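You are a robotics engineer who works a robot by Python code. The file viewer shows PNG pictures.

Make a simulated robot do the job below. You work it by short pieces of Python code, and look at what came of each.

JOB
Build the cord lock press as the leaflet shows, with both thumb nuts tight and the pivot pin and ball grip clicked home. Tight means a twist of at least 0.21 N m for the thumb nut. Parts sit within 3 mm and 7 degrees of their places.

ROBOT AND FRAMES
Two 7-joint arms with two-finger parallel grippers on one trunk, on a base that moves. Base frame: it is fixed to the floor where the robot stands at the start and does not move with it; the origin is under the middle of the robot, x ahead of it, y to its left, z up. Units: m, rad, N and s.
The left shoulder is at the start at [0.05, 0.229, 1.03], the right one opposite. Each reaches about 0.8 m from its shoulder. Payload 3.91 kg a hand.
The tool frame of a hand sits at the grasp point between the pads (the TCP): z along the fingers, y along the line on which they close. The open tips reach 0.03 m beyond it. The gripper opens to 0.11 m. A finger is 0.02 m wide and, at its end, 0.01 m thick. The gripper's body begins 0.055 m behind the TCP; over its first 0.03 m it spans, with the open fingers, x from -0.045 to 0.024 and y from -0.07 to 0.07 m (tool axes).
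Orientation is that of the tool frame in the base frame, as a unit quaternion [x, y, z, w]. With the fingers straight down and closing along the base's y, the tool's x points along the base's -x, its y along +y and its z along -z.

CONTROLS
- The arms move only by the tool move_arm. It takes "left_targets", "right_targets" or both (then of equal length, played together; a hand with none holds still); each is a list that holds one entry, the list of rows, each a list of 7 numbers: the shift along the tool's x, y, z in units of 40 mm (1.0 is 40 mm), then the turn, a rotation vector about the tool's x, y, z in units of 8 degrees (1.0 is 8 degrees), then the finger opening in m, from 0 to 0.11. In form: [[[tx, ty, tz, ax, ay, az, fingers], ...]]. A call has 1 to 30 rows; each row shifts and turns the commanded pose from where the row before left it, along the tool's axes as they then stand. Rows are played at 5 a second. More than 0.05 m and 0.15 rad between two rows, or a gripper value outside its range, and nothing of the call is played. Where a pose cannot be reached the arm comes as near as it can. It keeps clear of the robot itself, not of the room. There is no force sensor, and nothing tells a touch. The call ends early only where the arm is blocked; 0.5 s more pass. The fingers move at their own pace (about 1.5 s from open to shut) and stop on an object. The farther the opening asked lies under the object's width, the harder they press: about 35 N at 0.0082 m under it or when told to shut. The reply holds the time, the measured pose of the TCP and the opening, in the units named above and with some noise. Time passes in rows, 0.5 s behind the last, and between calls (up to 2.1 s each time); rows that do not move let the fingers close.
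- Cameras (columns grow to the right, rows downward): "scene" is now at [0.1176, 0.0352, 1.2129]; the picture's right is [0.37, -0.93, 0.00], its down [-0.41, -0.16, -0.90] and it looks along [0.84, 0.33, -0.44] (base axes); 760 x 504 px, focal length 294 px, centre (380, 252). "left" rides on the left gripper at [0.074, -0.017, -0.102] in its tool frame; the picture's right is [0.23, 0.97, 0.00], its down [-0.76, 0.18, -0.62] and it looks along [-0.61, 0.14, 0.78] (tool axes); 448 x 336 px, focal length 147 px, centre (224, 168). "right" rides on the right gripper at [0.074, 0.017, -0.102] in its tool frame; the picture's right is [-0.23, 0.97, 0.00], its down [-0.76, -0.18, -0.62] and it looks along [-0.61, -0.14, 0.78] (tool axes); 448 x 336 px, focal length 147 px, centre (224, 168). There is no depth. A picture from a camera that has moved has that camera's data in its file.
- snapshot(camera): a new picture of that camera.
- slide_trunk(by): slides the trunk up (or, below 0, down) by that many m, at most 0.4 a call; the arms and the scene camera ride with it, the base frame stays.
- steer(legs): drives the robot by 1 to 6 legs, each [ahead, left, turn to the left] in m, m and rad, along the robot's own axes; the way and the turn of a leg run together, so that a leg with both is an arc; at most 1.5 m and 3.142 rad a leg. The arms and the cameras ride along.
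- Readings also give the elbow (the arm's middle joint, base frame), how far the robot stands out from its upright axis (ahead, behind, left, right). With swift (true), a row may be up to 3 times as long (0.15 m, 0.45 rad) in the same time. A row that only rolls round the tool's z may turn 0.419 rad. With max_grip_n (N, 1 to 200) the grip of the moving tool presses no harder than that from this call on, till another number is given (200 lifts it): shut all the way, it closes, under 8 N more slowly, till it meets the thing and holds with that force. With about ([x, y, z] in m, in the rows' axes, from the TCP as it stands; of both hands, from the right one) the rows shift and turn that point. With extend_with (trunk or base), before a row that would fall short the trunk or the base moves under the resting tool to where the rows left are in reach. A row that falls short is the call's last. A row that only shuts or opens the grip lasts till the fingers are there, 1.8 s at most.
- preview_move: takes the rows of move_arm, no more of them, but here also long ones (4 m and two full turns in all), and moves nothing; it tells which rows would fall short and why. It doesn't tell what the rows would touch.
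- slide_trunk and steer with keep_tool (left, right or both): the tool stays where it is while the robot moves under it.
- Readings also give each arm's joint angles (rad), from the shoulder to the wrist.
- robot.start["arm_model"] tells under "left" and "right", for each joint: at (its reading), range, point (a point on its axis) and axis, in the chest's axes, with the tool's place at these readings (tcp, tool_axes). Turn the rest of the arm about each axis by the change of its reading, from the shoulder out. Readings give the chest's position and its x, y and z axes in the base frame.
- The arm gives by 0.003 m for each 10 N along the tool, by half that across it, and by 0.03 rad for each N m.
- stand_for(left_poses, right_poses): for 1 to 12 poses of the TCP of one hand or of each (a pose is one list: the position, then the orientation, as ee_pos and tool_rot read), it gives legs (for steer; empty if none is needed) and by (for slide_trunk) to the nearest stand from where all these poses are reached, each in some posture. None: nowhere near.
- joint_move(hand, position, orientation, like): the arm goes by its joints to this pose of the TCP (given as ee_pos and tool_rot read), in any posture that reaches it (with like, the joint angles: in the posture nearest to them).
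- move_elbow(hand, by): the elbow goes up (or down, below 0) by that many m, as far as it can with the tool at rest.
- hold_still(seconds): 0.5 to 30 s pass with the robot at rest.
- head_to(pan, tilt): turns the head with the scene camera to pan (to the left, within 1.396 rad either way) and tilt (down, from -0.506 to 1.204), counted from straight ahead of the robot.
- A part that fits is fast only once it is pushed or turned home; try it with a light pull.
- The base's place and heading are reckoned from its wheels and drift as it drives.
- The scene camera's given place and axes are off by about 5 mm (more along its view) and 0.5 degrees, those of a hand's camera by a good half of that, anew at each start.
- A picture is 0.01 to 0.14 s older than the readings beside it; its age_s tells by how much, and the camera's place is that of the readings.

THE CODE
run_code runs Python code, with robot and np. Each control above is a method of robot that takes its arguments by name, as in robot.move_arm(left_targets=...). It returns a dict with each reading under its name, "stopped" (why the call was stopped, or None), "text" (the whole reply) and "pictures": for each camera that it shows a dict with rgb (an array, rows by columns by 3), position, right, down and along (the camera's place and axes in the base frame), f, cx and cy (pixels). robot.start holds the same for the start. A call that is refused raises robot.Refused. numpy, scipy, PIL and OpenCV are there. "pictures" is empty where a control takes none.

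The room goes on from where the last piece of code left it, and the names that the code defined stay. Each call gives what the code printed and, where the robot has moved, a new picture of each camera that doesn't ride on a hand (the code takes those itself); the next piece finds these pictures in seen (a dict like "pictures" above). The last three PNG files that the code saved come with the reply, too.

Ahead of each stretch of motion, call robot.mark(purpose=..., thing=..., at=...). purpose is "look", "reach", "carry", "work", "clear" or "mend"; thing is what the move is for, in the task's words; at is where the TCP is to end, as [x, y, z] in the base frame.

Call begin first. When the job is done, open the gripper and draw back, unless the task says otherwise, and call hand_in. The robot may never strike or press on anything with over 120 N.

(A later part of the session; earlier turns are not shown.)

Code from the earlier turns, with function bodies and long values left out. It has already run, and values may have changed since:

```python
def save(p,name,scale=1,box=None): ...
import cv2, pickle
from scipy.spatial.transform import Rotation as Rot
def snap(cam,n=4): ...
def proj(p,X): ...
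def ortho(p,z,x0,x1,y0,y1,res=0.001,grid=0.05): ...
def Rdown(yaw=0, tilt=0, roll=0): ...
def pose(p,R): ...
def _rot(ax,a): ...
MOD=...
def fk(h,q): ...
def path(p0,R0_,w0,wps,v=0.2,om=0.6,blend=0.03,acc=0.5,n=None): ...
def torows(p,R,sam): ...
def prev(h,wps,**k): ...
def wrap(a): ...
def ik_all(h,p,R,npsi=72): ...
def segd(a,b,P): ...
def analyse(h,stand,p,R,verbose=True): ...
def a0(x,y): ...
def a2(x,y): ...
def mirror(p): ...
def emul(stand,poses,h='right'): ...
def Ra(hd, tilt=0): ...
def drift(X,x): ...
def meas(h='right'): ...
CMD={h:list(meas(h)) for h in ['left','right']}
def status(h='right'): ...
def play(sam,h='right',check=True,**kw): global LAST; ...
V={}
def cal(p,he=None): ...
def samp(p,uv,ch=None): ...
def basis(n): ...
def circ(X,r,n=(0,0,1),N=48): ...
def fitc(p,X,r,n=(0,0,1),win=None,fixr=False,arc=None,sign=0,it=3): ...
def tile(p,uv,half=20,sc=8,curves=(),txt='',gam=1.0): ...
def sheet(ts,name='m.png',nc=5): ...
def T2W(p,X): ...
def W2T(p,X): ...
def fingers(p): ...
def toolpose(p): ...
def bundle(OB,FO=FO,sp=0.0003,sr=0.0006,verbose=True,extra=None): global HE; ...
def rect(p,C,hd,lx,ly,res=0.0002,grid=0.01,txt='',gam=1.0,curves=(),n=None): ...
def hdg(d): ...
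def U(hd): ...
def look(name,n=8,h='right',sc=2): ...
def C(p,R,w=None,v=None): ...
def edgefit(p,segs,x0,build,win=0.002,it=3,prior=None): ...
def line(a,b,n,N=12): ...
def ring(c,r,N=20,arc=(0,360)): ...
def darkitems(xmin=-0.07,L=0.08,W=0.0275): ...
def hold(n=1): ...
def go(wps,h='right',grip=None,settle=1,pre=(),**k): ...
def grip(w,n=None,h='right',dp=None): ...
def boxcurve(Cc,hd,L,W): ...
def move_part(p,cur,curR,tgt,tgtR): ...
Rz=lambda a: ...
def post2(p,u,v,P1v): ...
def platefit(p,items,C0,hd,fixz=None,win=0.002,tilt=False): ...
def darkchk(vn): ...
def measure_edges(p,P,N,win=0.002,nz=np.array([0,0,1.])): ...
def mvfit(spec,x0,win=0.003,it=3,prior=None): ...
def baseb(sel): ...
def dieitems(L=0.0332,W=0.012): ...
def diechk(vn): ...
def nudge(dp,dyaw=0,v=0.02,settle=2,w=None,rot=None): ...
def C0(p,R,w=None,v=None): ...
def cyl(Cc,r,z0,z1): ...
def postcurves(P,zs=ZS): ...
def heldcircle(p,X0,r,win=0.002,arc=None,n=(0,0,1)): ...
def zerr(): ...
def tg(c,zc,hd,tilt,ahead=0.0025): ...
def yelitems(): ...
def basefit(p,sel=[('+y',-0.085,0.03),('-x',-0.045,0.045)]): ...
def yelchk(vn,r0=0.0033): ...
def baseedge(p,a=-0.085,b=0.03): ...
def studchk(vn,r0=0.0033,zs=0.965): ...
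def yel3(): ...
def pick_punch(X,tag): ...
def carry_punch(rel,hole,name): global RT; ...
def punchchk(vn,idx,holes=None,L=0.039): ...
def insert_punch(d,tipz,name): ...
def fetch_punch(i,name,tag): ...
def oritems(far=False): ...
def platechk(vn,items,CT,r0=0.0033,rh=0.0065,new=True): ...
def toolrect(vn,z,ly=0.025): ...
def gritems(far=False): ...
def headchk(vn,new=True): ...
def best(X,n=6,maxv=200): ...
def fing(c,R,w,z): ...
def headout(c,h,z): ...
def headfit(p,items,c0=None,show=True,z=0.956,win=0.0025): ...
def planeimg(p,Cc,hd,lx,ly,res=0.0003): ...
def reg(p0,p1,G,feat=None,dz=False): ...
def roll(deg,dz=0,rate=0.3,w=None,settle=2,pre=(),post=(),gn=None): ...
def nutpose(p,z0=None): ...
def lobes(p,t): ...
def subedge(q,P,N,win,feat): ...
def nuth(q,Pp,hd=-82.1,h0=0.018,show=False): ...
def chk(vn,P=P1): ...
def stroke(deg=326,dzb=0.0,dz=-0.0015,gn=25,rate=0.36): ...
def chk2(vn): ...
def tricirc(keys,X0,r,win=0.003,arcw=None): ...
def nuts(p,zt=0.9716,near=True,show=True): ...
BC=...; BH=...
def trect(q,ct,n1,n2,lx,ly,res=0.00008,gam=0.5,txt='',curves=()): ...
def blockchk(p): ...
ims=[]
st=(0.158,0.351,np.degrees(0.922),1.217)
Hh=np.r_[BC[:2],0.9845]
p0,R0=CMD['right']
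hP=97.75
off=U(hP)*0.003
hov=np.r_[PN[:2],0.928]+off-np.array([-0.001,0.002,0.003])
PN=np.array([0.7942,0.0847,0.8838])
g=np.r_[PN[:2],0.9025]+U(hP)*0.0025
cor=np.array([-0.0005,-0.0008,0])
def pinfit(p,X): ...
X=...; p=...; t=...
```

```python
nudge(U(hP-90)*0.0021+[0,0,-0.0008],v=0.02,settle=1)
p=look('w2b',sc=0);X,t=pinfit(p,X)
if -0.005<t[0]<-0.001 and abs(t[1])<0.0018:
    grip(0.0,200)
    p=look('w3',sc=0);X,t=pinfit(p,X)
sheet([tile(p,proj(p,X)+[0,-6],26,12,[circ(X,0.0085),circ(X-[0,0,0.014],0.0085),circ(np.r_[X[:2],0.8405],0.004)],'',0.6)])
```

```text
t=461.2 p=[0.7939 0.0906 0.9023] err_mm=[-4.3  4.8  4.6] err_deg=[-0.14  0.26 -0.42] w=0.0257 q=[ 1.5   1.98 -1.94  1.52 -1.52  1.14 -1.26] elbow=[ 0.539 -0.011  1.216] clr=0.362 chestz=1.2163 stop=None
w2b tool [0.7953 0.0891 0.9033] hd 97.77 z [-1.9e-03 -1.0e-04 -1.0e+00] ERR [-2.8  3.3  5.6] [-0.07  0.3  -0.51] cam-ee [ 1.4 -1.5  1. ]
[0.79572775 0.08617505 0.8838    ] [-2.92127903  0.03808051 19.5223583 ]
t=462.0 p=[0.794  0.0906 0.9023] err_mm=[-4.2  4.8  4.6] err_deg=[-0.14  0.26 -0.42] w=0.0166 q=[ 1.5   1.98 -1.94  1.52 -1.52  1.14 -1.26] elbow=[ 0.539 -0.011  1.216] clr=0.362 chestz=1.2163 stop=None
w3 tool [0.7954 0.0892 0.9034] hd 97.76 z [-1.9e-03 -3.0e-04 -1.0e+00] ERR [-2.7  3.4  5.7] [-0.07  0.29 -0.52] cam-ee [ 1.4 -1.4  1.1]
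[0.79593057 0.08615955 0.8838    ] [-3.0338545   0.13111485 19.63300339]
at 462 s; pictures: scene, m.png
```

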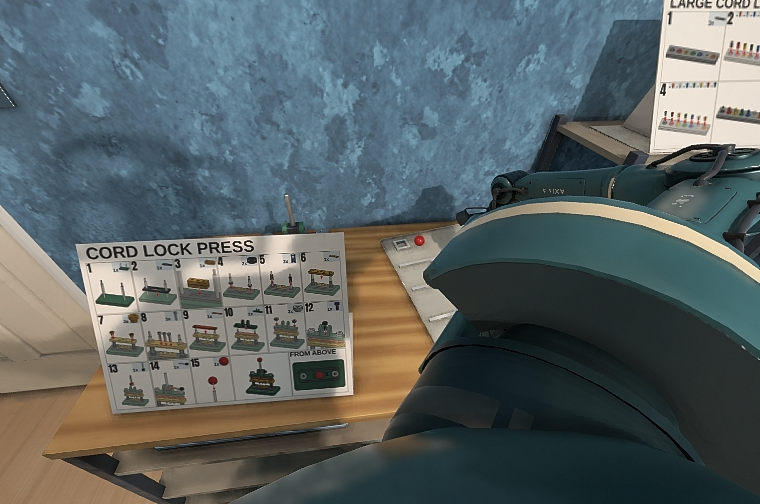

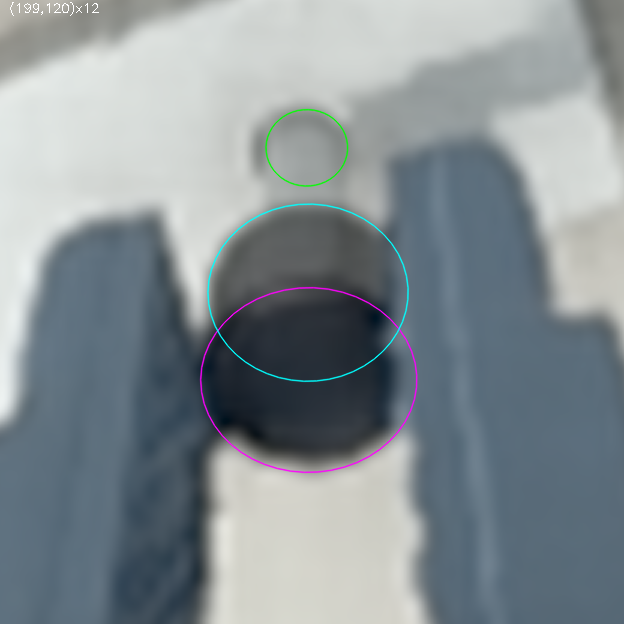

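```python
GN=np.array([-0.0026,0.0002,0.0196]);LP=0.056
BC=np.array([0.8131,0.5497,0.956]);ZH=0.9845
RH=Ra(BH,90);print(RH.as_matrix().round(3))
tip=np.r_[BC[:2],ZH]-U(BH)*0.043
tgt=tip-RH.apply(GN+[0,0,LP]);print(tgt)
p0,R0=CMD['right']
wps=[(p0+[0,0,0.02],R0,None,0.05),(p0+[0,0.005,0.07],Ra(BH,5),None,0.15),(tgt-U(BH)*0.08+[0,0,0.035],Ra(BH,85)),(tgt-U(BH)*0.03+[0,0,0.006],RH,None,0.12),(tgt,RH,None,0.06)]
robot.mark(purpose='carry',thing='pivot pin',at=tgt.tolist())
ok=go(wps,om=0.6,settle=2)
p=look('w4')
```

```text
[[-0.     0.991 -0.135]
 [-0.     0.135  0.991]
 [ 1.     0.     0.   ]]
[0.82889515 0.43215633 0.9871    ]
t=466.9 p=[0.8283 0.4341 0.9905] err_mm=[-0.6  1.9  3.4] err_deg=[-0.35  0.09 -0.41] w=0.0166 q=[ 1.47  1.33 -2.33  1.15  0.74  1.25 -2.4 ] elbow=[0.662 0.139 1.197] clr=0.251 chestz=1.2195 stop=None
w4 tool [0.8276 0.4331 0.9901] hd 59.52 z [-0.1297  0.9915 -0.0069] ERR [-1.3  0.9  3. ] [-0.43  0.25 -0.3 ] cam-ee [-0.7 -1.  -0.4]
at 467 s; pictures: scene, v.png
```

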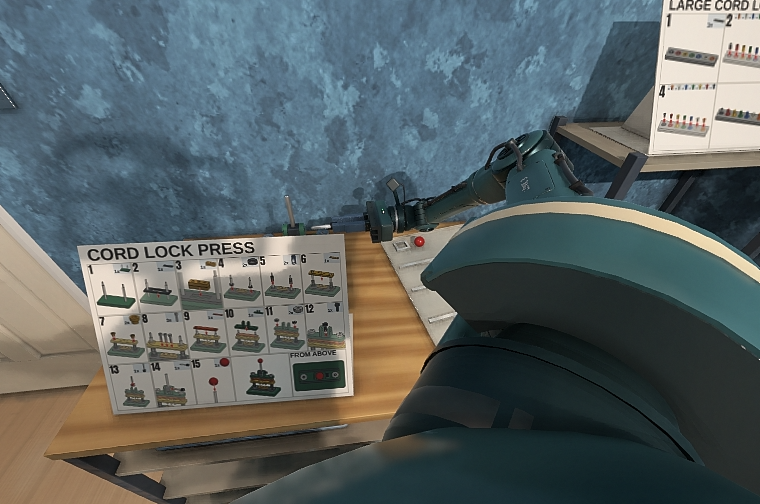

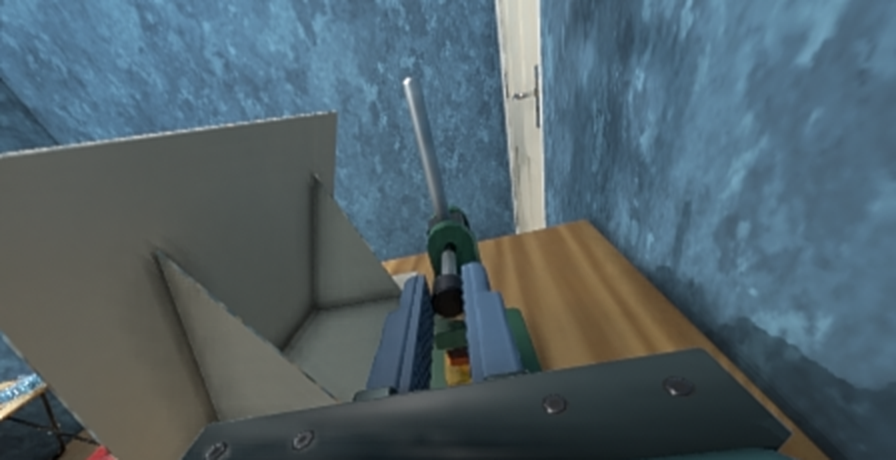

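```python
ax=U(BH);lat=U(BH-90);up=np.array([0,0,1.])
def pinview(p,LP=0.056,sface=0.023,GNv=None):
    g=GN if GNv is None else GNv
    F=np.r_[BC[:2],ZH]-ax*sface;tz=p['tR'].apply([0,0,1]);tp=T2W(p,g+[0,0,LP])
    cv=[circ(F,0.0043,ax),circ(tp,0.004,tz),circ(T2W(p,g),0.0088,tz),circ(T2W(p,g+[0,0,0.014]),0.0088,tz),circ(F,0.0165,ax)]
    return [tile(p,proj(p,tp)+[0,4],30,12,cv,'',0.55),tile(p,proj(p,tp)+[0,4],30,12,[],'',0.55)]
sheet(pinview(p))
sc=snap('scene',8) if True else None
X0=np.r_[BC[:2],ZH]-ax*0.03
cv2.imwrite('t.png',tile(sc,proj(sc,X0),36,14,[],'',0.6)[...,::-1])
```

```text
at 467 s; pictures: m.png, t.png
```

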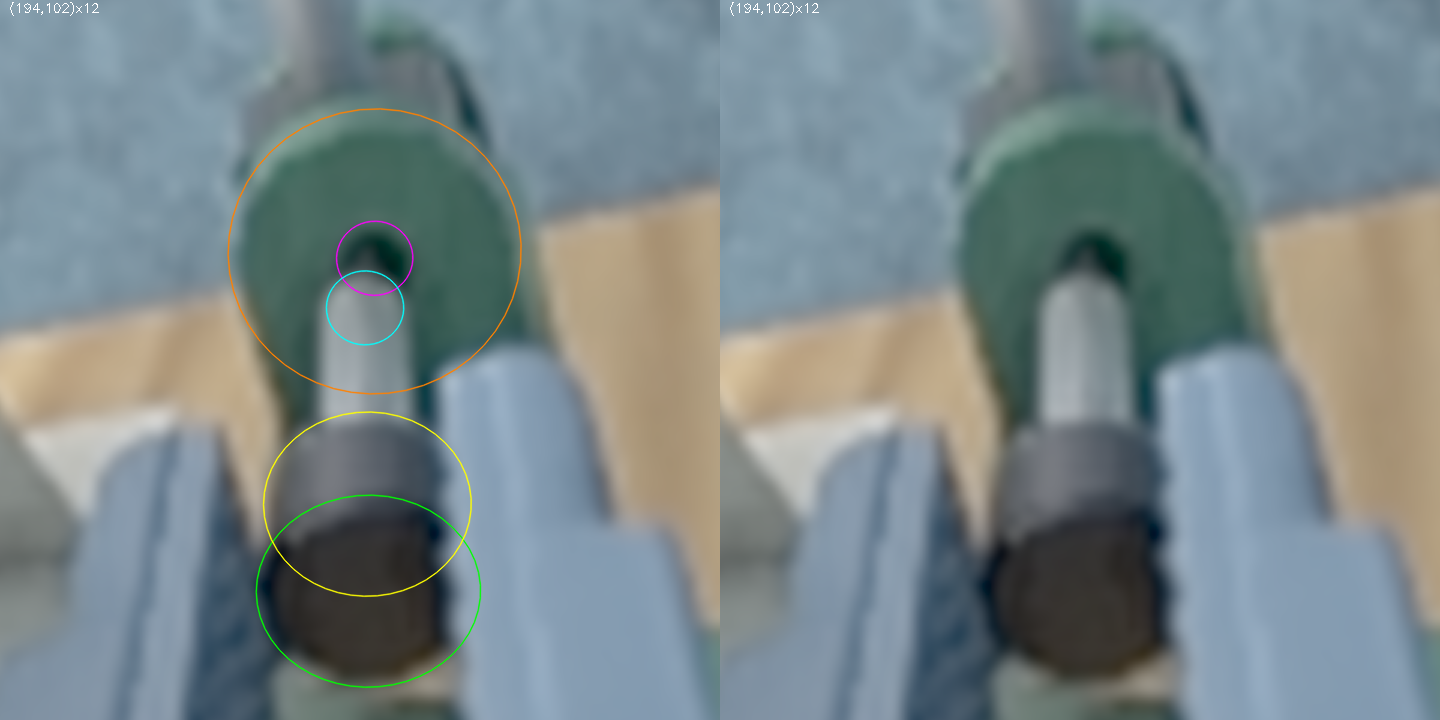

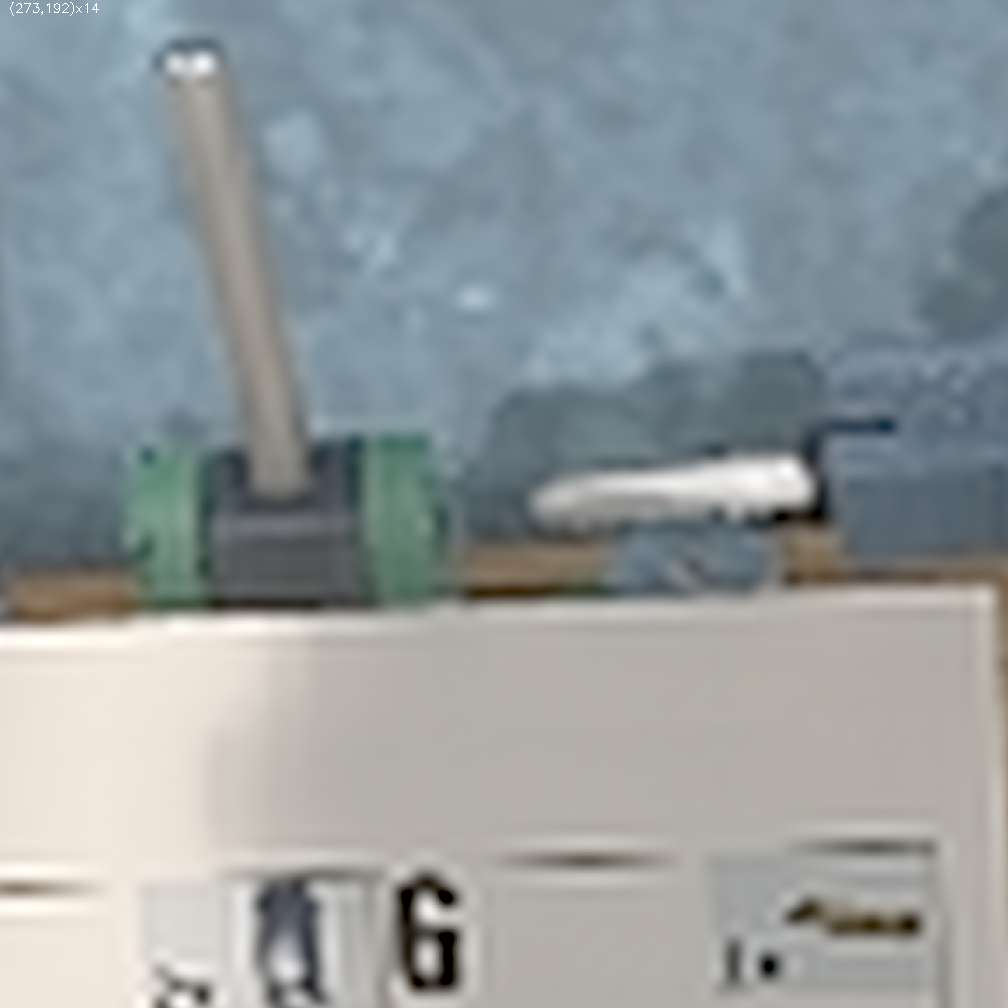

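```python
def sideview(sc,txt=''):
    return rect(sc,np.r_[BC[:2],ZH]-ax*0.04,0,0.085,0.035,0.00012,grid=0.01,gam=0.6,txt=txt,n=(-ax,up))
print(sc['position'],W2T(p,np.r_[BC[:2],ZH])*1000)
F=np.r_[BC[:2],ZH]-ax*0.023
im2=rect(p,F,0,0.024,0.024,0.00008,grid=0.004,gam=0.55,n=(lat,up))
sheet([sideview(sc)]);cv2.imwrite('t.png',im2[...,::-1])
```

```text
[0.2625 0.3694 1.3788] [ -4.77421739   0.75403262 117.56228869]
at 467 s; pictures: m.png, t.png
```

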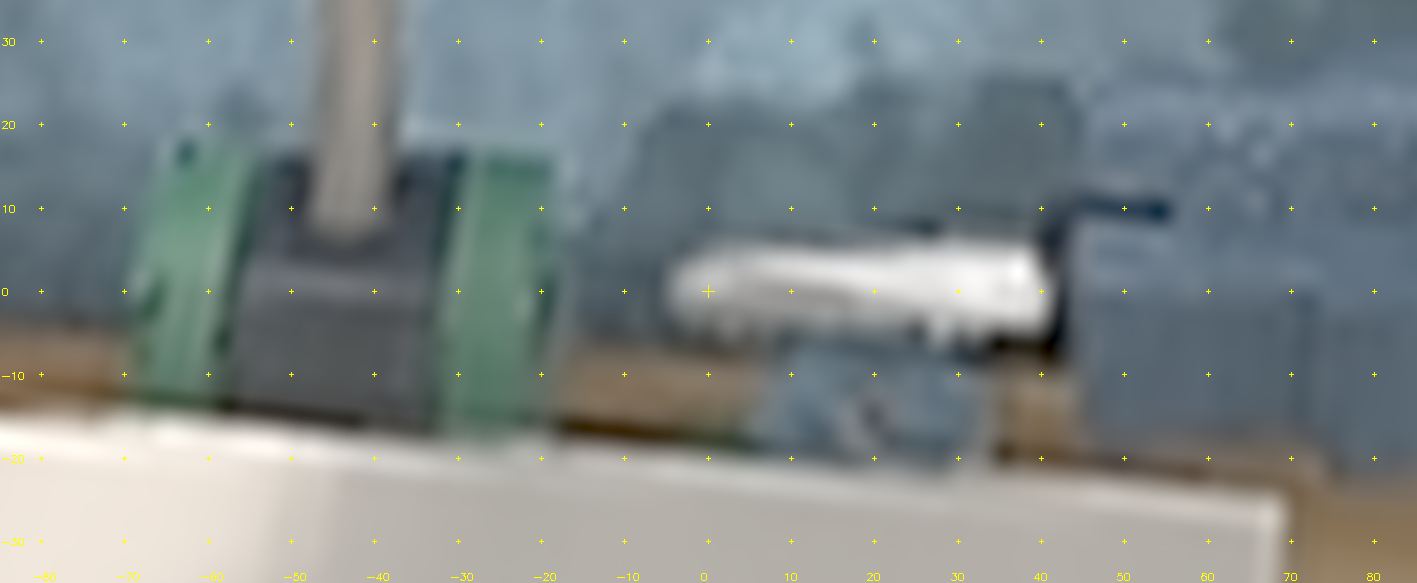

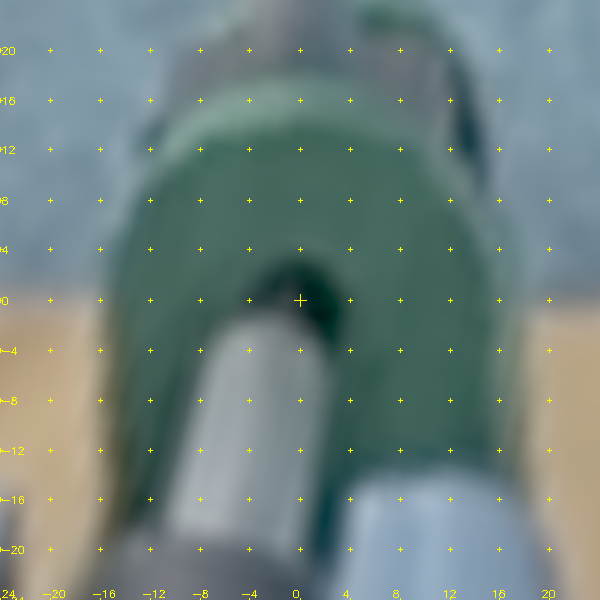

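```python
LP=0.0585
def tipmove(dp,rot=None,v=0.02,settle=2,first=None):
    p0,R0=CMD['right'];t=GN+[0,0,LP];R1=R0 if rot is None else Rot.from_rotvec(np.radians(rot))*R0
    p1=p0+R0.apply(t)+np.array(dp)-R1.apply(t)
    return go([(p1,R1,None,v)],settle=settle)
def pinchk(vn,new=True,sface=0.024):
    p=look(vn,sc=0) if new else cal(V[vn]);F=np.r_[BC[:2],0.9835]-ax*sface
    a_,b_=basis(ax);t=np.radians(np.linspace(-15,195,36));D=np.cos(t)[:,None]*lat+np.sin(t)[:,None]*up
    tp=T2W(p,GN+[0,0,LP]);tz=p['tR'].apply([0,0,1]);print('tip-F ax/lat/up',np.round([(tp-F)@ax*1e3,(tp-F)@lat*1e3,(tp-F)@up*1e3],2),'yaw',round(hdg(tz),2),'pitch',round(np.degrees(tz[2]),2))
    sc=snap('scene',8);V[vn+'_s']=sc
    sheet([rect(p,F,0,0.02,0.02,0.00006,grid=0.004,gam=0.55,n=(lat,up),curves=[circ(tp,0.002,tz),circ(tp-tz*0.004,0.004,tz)]),rect(p,F,0,0.02,0.02,0.00006,grid=0.004,gam=0.55,n=(lat,up))])
    cv2.imwrite('t.png',sideview(sc,vn)[...,::-1]);return p
robot.mark(purpose='carry',thing='pivot pin',at=[0.827,0.444,0.9865])
tipmove(ax*0.011+lat*0.0001+up*-0.0029,rot=lat*0.35+up*0.25)
p=pinchk('w5')
```

```text
t=468.0 p=[0.8273 0.4451 0.9861] err_mm=[-0.6  2.   2.4] err_deg=[-0.29  0.02 -0.71] w=0.0166 q=[ 1.35  1.32 -2.18  1.14  0.72  1.22 -2.4 ] elbow=[0.658 0.14  1.188] clr=0.244 chestz=1.2189 stop=None
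w5 tool [0.8268 0.4464 0.9871] hd -36.82 z [-0.1297  0.9916  0.0023] ERR [-1.1  3.3  3.4] [-0.23  0.11 -0.55] cam-ee [-0.5  1.3  1. ]
tip-F ax/lat/up [-2.12  0.2   1.16] yaw 97.45 pitch 0.13
at 468 s; pictures: scene, m.png, t.png
```

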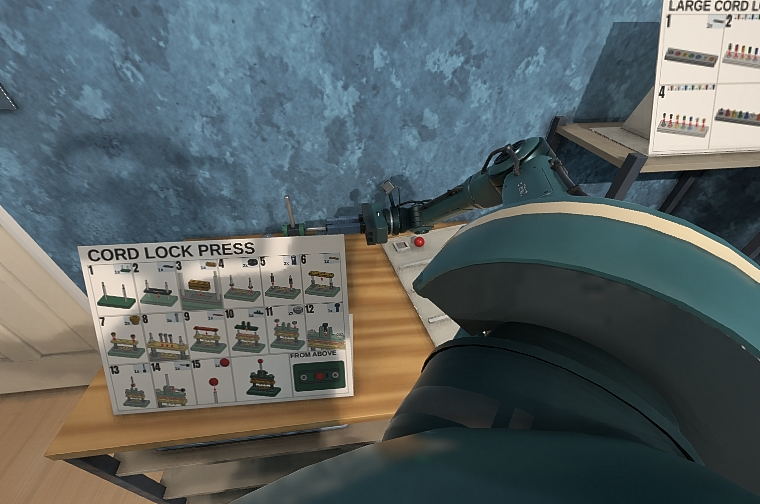

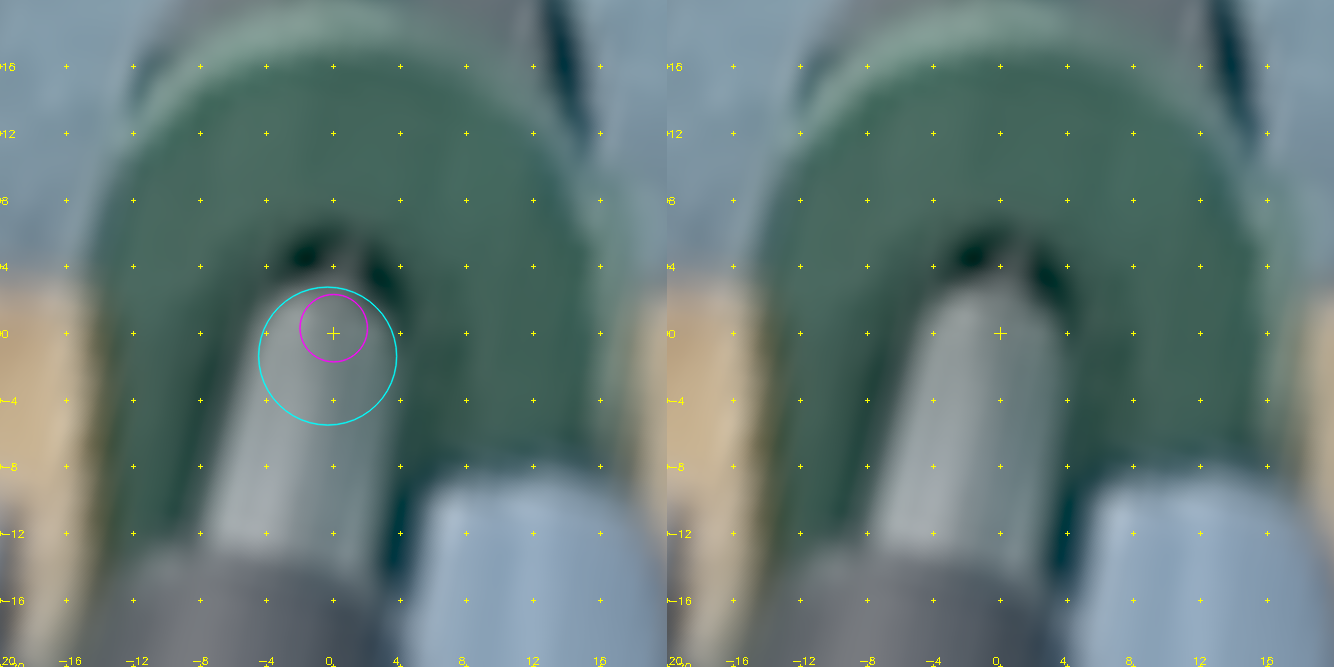

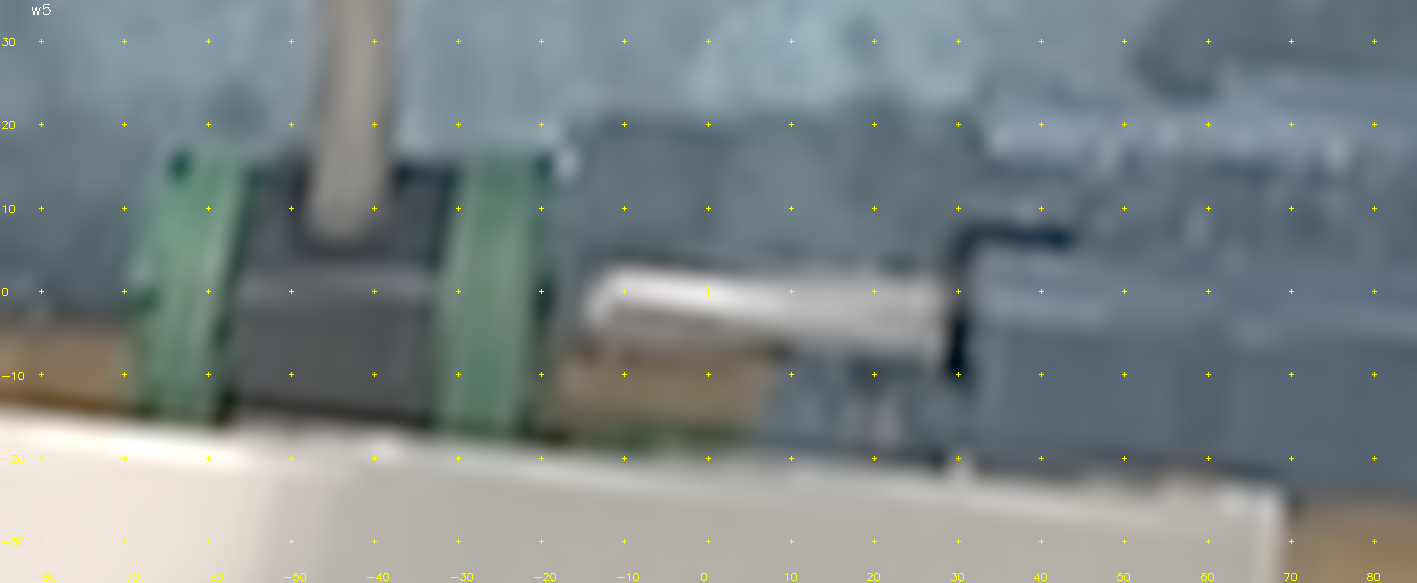

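```python
robot.mark(purpose='work',thing='pivot pin',at=[0.8205,0.492,0.9865])
def axerr():
    d=meas('right')[0]-CMD['right'][0];return np.round([d@ax*1e3,d@lat*1e3,d@up*1e3],1)
print(axerr())
tipmove(ax*0.010+lat*0.0003,rot=up*0.2,v=0.012,settle=0);e=axerr();print(e)
if e[0]>-0.5:
    tipmove(ax*0.012,v=0.012,settle=1);print(axerr())
p=pinchk('w6')
```

```text
[ 2.1 -0.3  2.4]
t=469.3 p=[0.8268 0.4541 0.9865] err_mm=[-0.3  1.   2.8] err_deg=[-0.13  0.08 -0.29] w=0.0166 q=[ 1.31  1.31 -2.12  1.14  0.69  1.2  -2.38] elbow=[0.662 0.145 1.184] clr=0.239 chestz=1.2186 stop=None
[ 1.  -0.1  2.8]
t=470.7 p=[0.8251 0.4676 0.9862] err_mm=[-0.4  2.6  2.5] err_deg=[-0.24  0.07 -0.4 ] w=0.0166 q=[ 1.31  1.29 -2.11  1.14  0.7   1.18 -2.38] elbow=[0.66 0.15 1.18] clr=0.230 chestz=1.2186 stop=None
[2.6 0.  2.5]
w6 tool [0.8248 0.4654 0.9862] hd -13.50 z [-0.1381  0.9904  0.0013] ERR [-0.7  0.5  2.5] [-0.3   0.14 -0.26] cam-ee [-0.3 -2.2 -0. ]
tip-F ax/lat/up [17.03  0.13  0.18] yaw 97.94 pitch 0.07
at 471 s; pictures: scene, m.png, t.png
```

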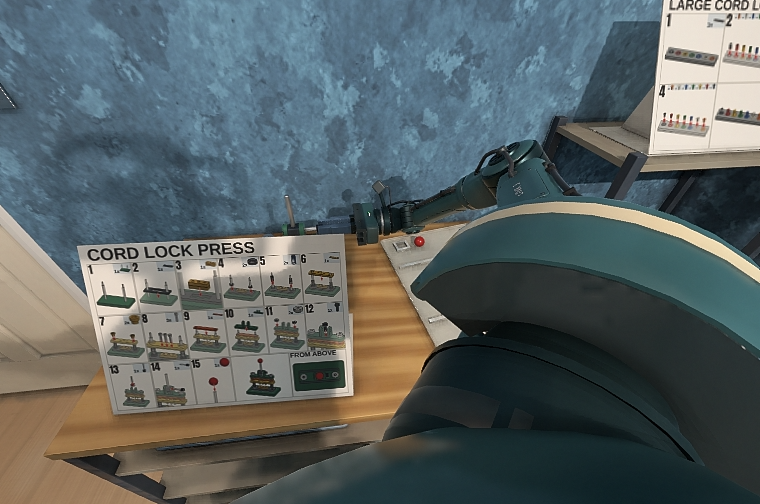

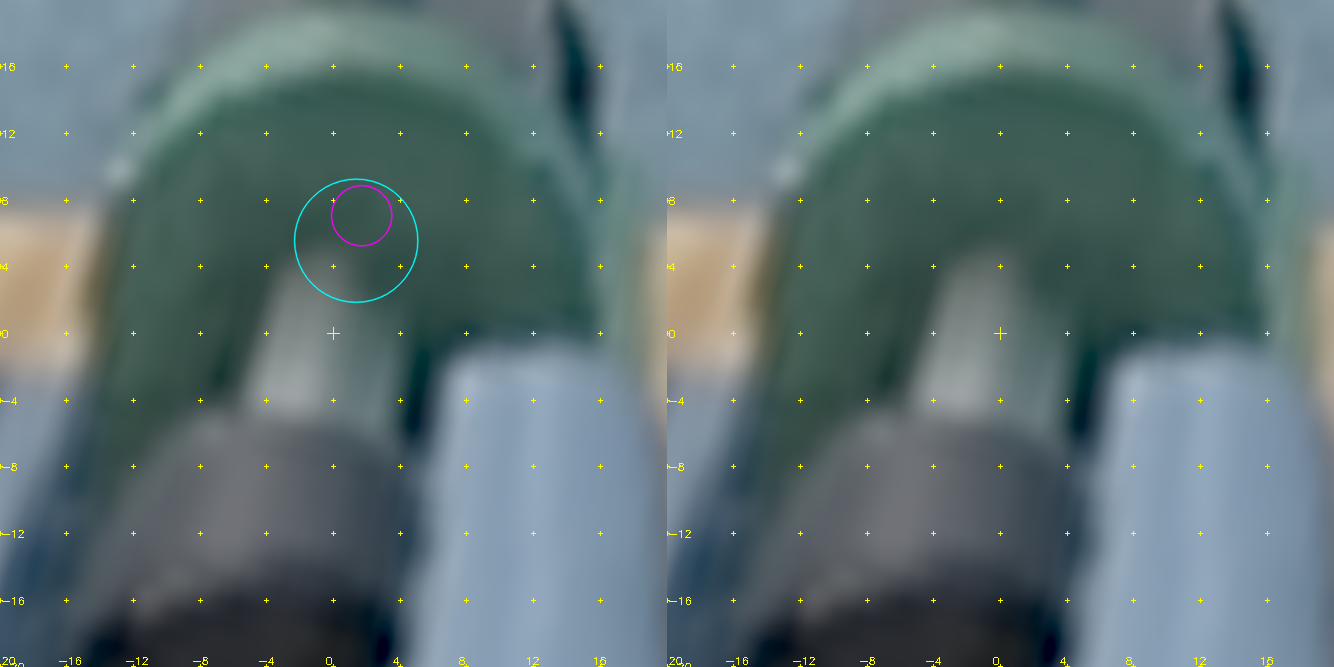

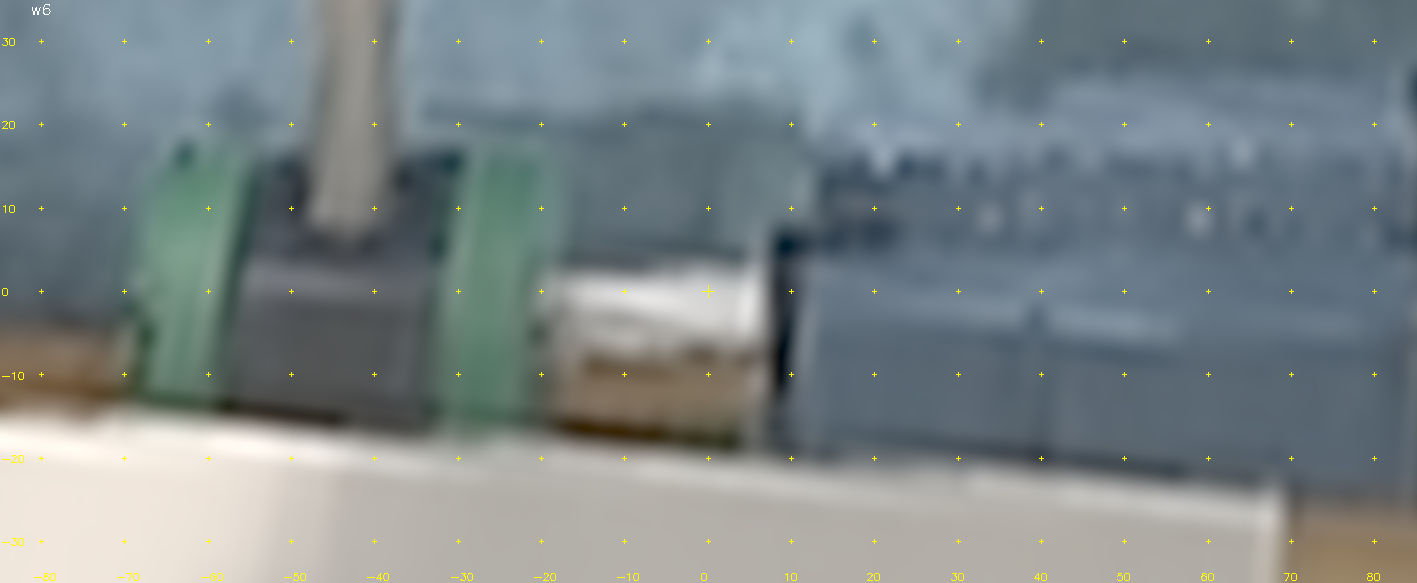

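```python
tipmove(ax*0.020,v=0.015,settle=1);print(axerr())
p=pinchk('w7');save(V['w7'],'v.png',2,(0,0,448,230))
```

```text
t=472.3 p=[0.8227 0.4871 0.9865] err_mm=[-0.1  2.3  2.8] err_deg=[-0.41  0.    0.11] w=0.0166 q=[ 1.31  1.25 -2.09  1.14  0.7   1.15 -2.38] elbow=[0.664 0.161 1.181] clr=0.216 chestz=1.2186 stop=None
[2.3 0.3 2.8]
w7 tool [0.8222 0.4862 0.9877] hd -2.90 z [-1.440e-01  9.896e-01  6.000e-04] ERR [-0.5  1.4  4. ] [-0.34  0.11  0.08] cam-ee [-0.5 -0.9  1.2]
tip-F ax/lat/up [37.95 -0.06  1.65] yaw 98.28 pitch 0.03
at 472 s; pictures: scene, m.png, t.png, v.png
```

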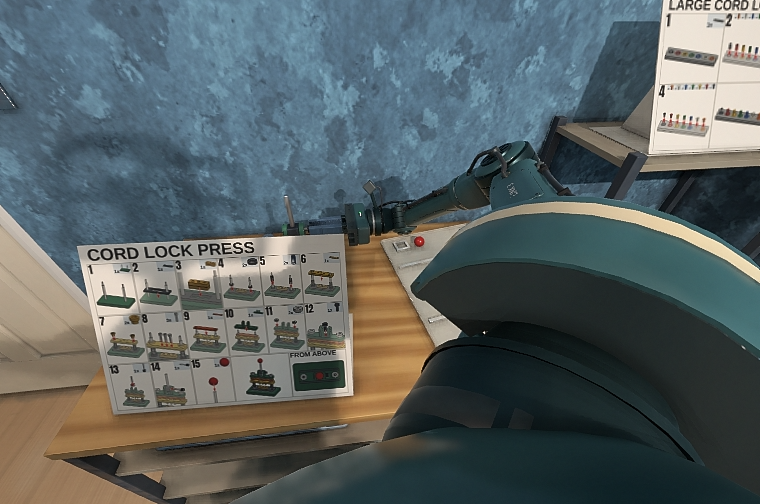

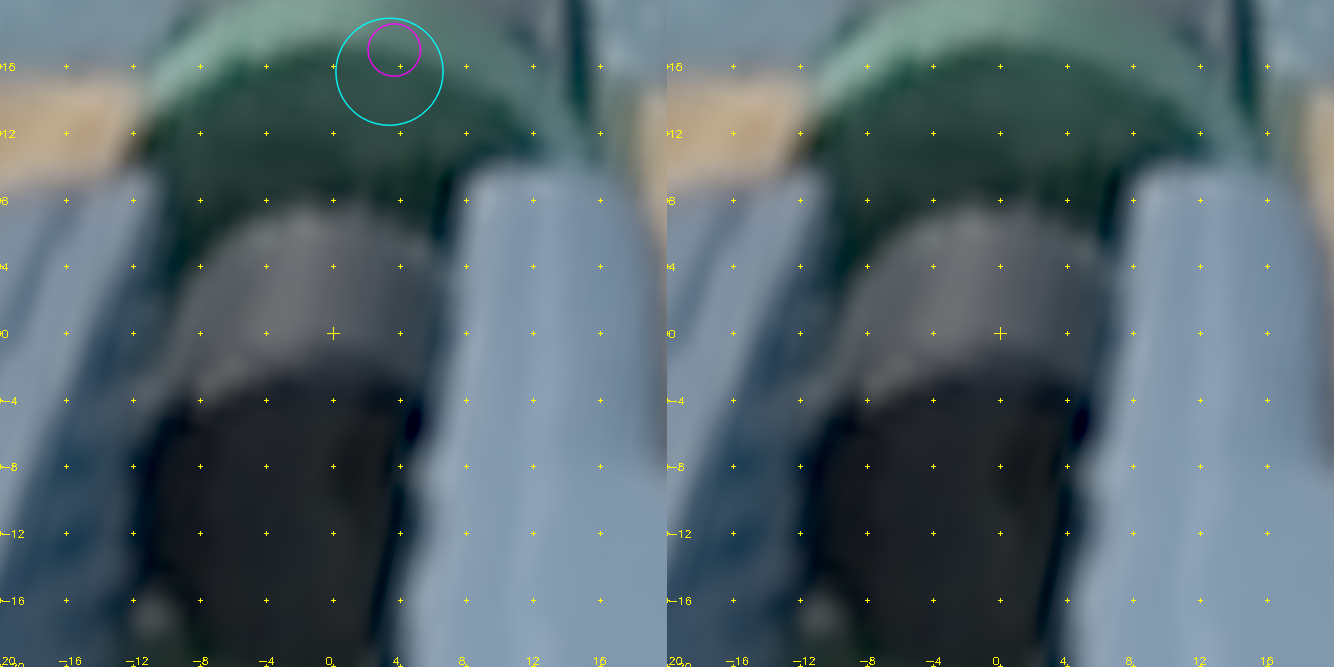

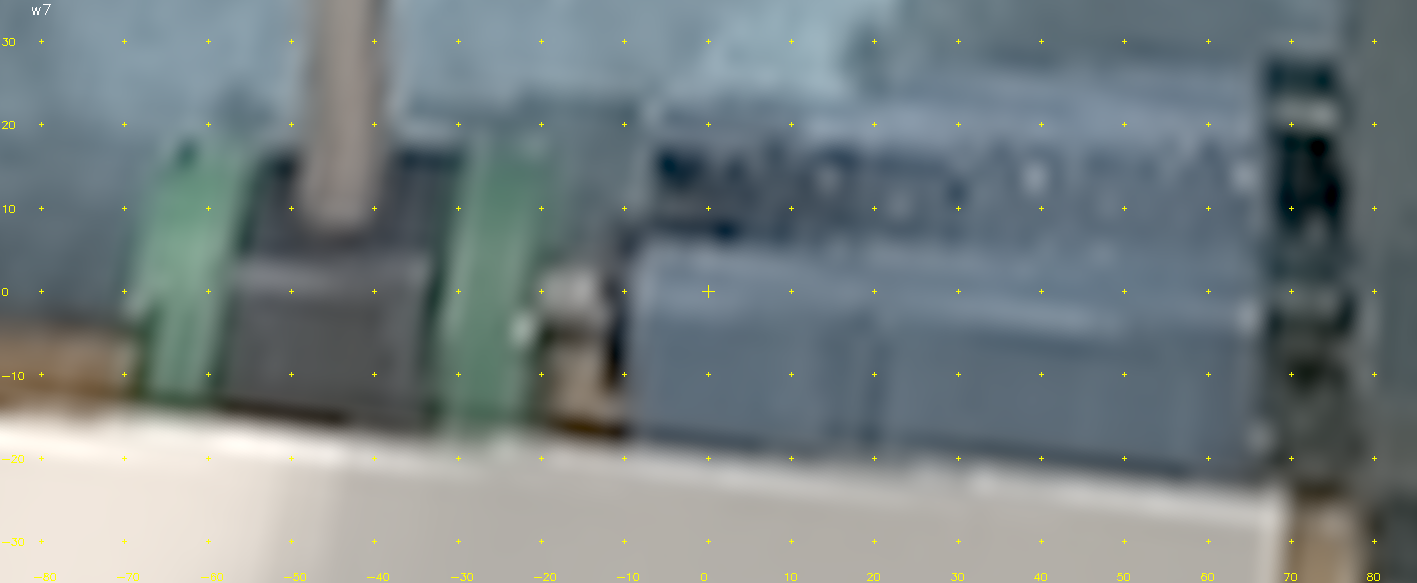

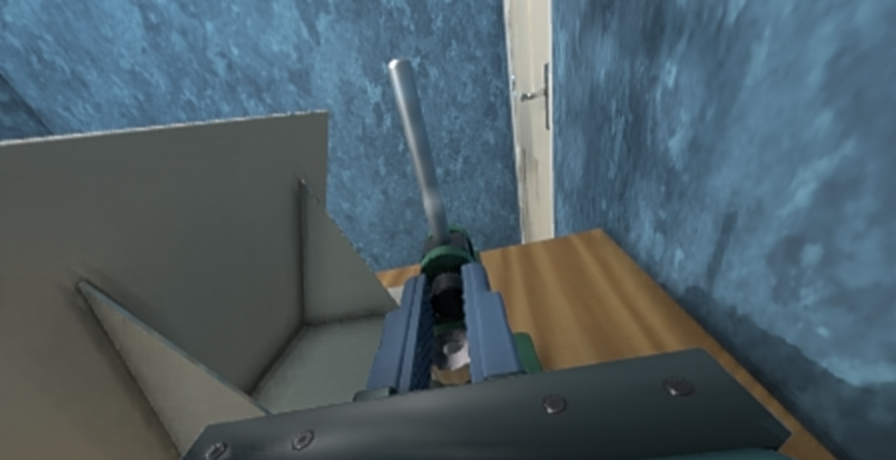

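```python
tipmove(ax*0.009,v=0.01,settle=1);print(axerr())
p=pinchk('w8')
cv2.imwrite('t.png',np.vstack([sideview(V['w7_s'],'w7'),sideview(V['w8_s'],'w8')])[...,::-1])
sheet([tile(cal(V[k]),[224,138],30,12,[],k,0.55) for k in ('w7','w8')])
```

```text
t=473.6 p=[0.822  0.4891 0.987 ] err_mm=[ 0.5 -4.6  3.3] err_deg=[-0.29  0.01 -0.46] w=0.0166 q=[ 1.31  1.25 -2.08  1.14  0.71  1.13 -2.39] elbow=[0.666 0.163 1.181] clr=0.214 chestz=1.2183 stop=None
[-4.6 -0.2  3.3]
w8 tool [0.8224 0.4909 0.9872] hd -49.10 z [-0.1384  0.9904  0.0041] ERR [ 0.9 -2.8  3.4] [-0.14  0.13 -0.24] cam-ee [0.4 1.8 0.2]
tip-F ax/lat/up [42.62  1.25  1.38] yaw 97.95 pitch 0.23
at 474 s; pictures: scene, t.png, m.png
```

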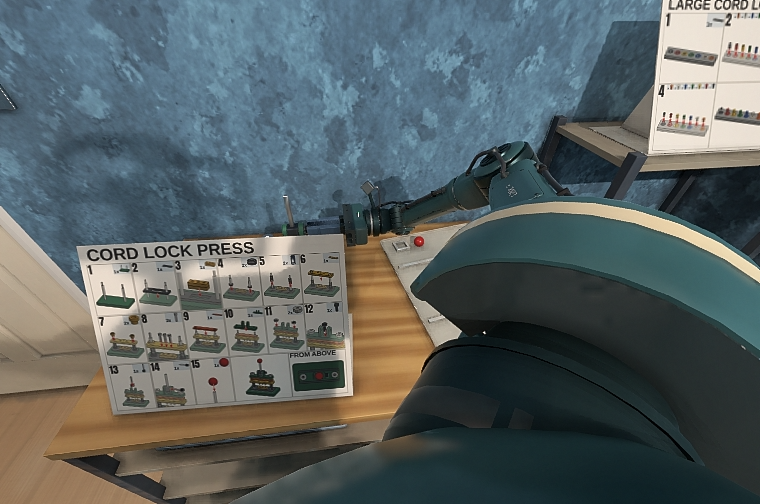

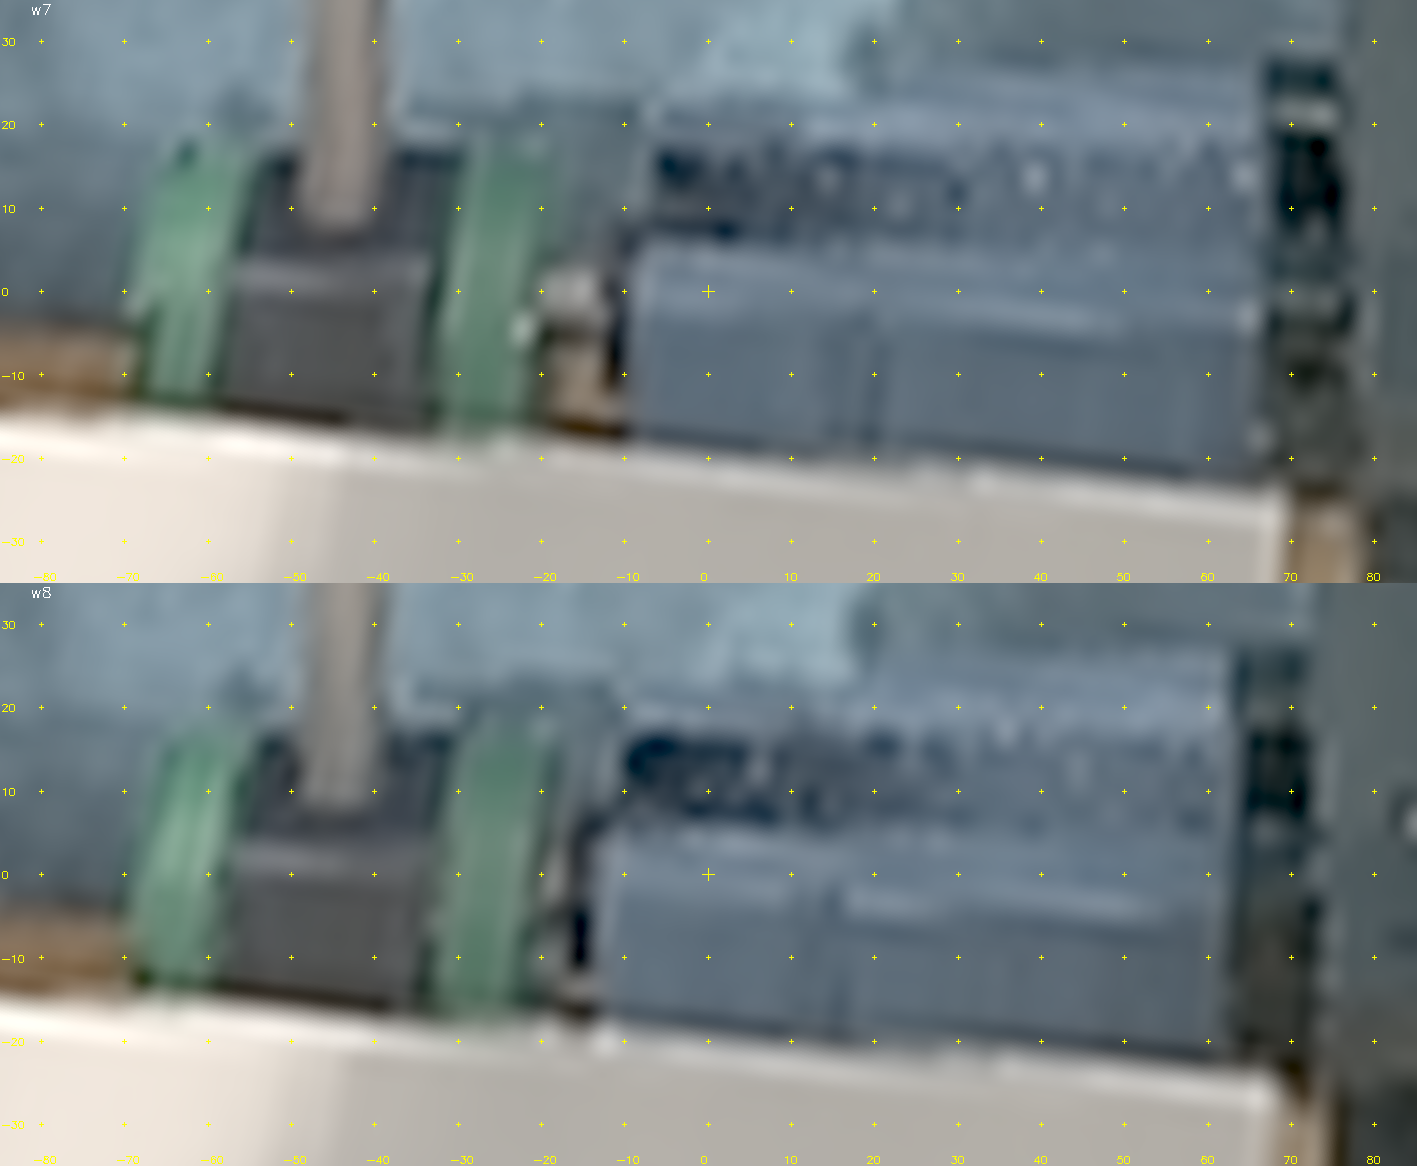

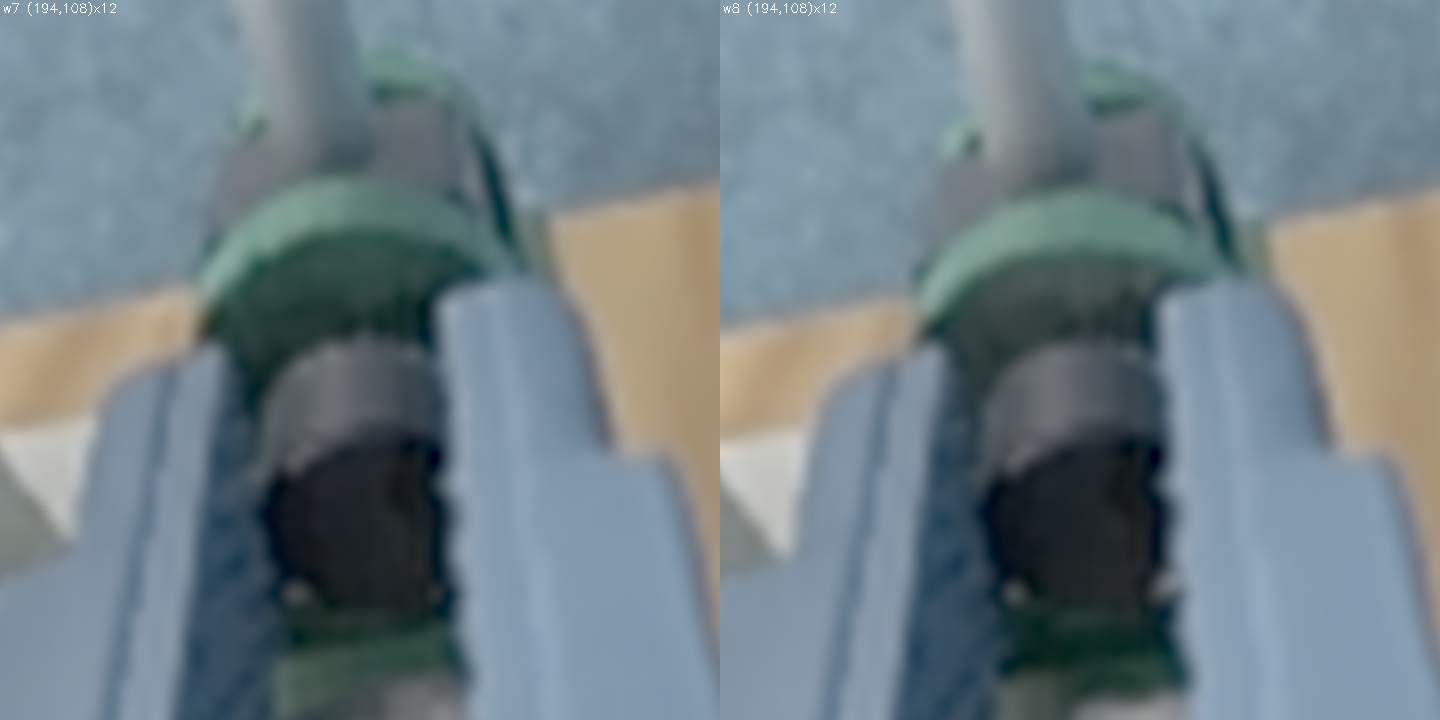

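```python
tipmove(ax*0.003,v=0.01,settle=2);print(axerr())
p=pinchk('w9')
cv2.imwrite('t.png',np.vstack([sideview(V['w8_s'],'w8'),sideview(V['w9_s'],'w9')])[...,::-1])
sheet([tile(cal(V[k]),[224,138],30,12,[],k,0.55) for k in ('w8','w9')])
```

```text
t=474.5 p=[0.8213 0.4932 0.987 ] err_mm=[ 0.2 -3.5  3.3] err_deg=[-0.01  0.09 -0.4 ] w=0.0166 q=[ 1.31  1.24 -2.08  1.15  0.71  1.12 -2.39] elbow=[0.666 0.163 1.179] clr=0.212 chestz=1.2183 stop=None
[-3.5 -0.3  3.3]
w9 tool [0.8212 0.4936 0.988 ] hd -58.67 z [-0.1357  0.9907  0.0035] ERR [ 0.1 -3.1  4.3] [-0.16  0.07 -0.4 ] cam-ee [-0.1  0.4  1. ]
tip-F ax/lat/up [45.41  0.59  2.16] yaw 97.8 pitch 0.2
at 475 s; pictures: scene, t.png, m.png
```

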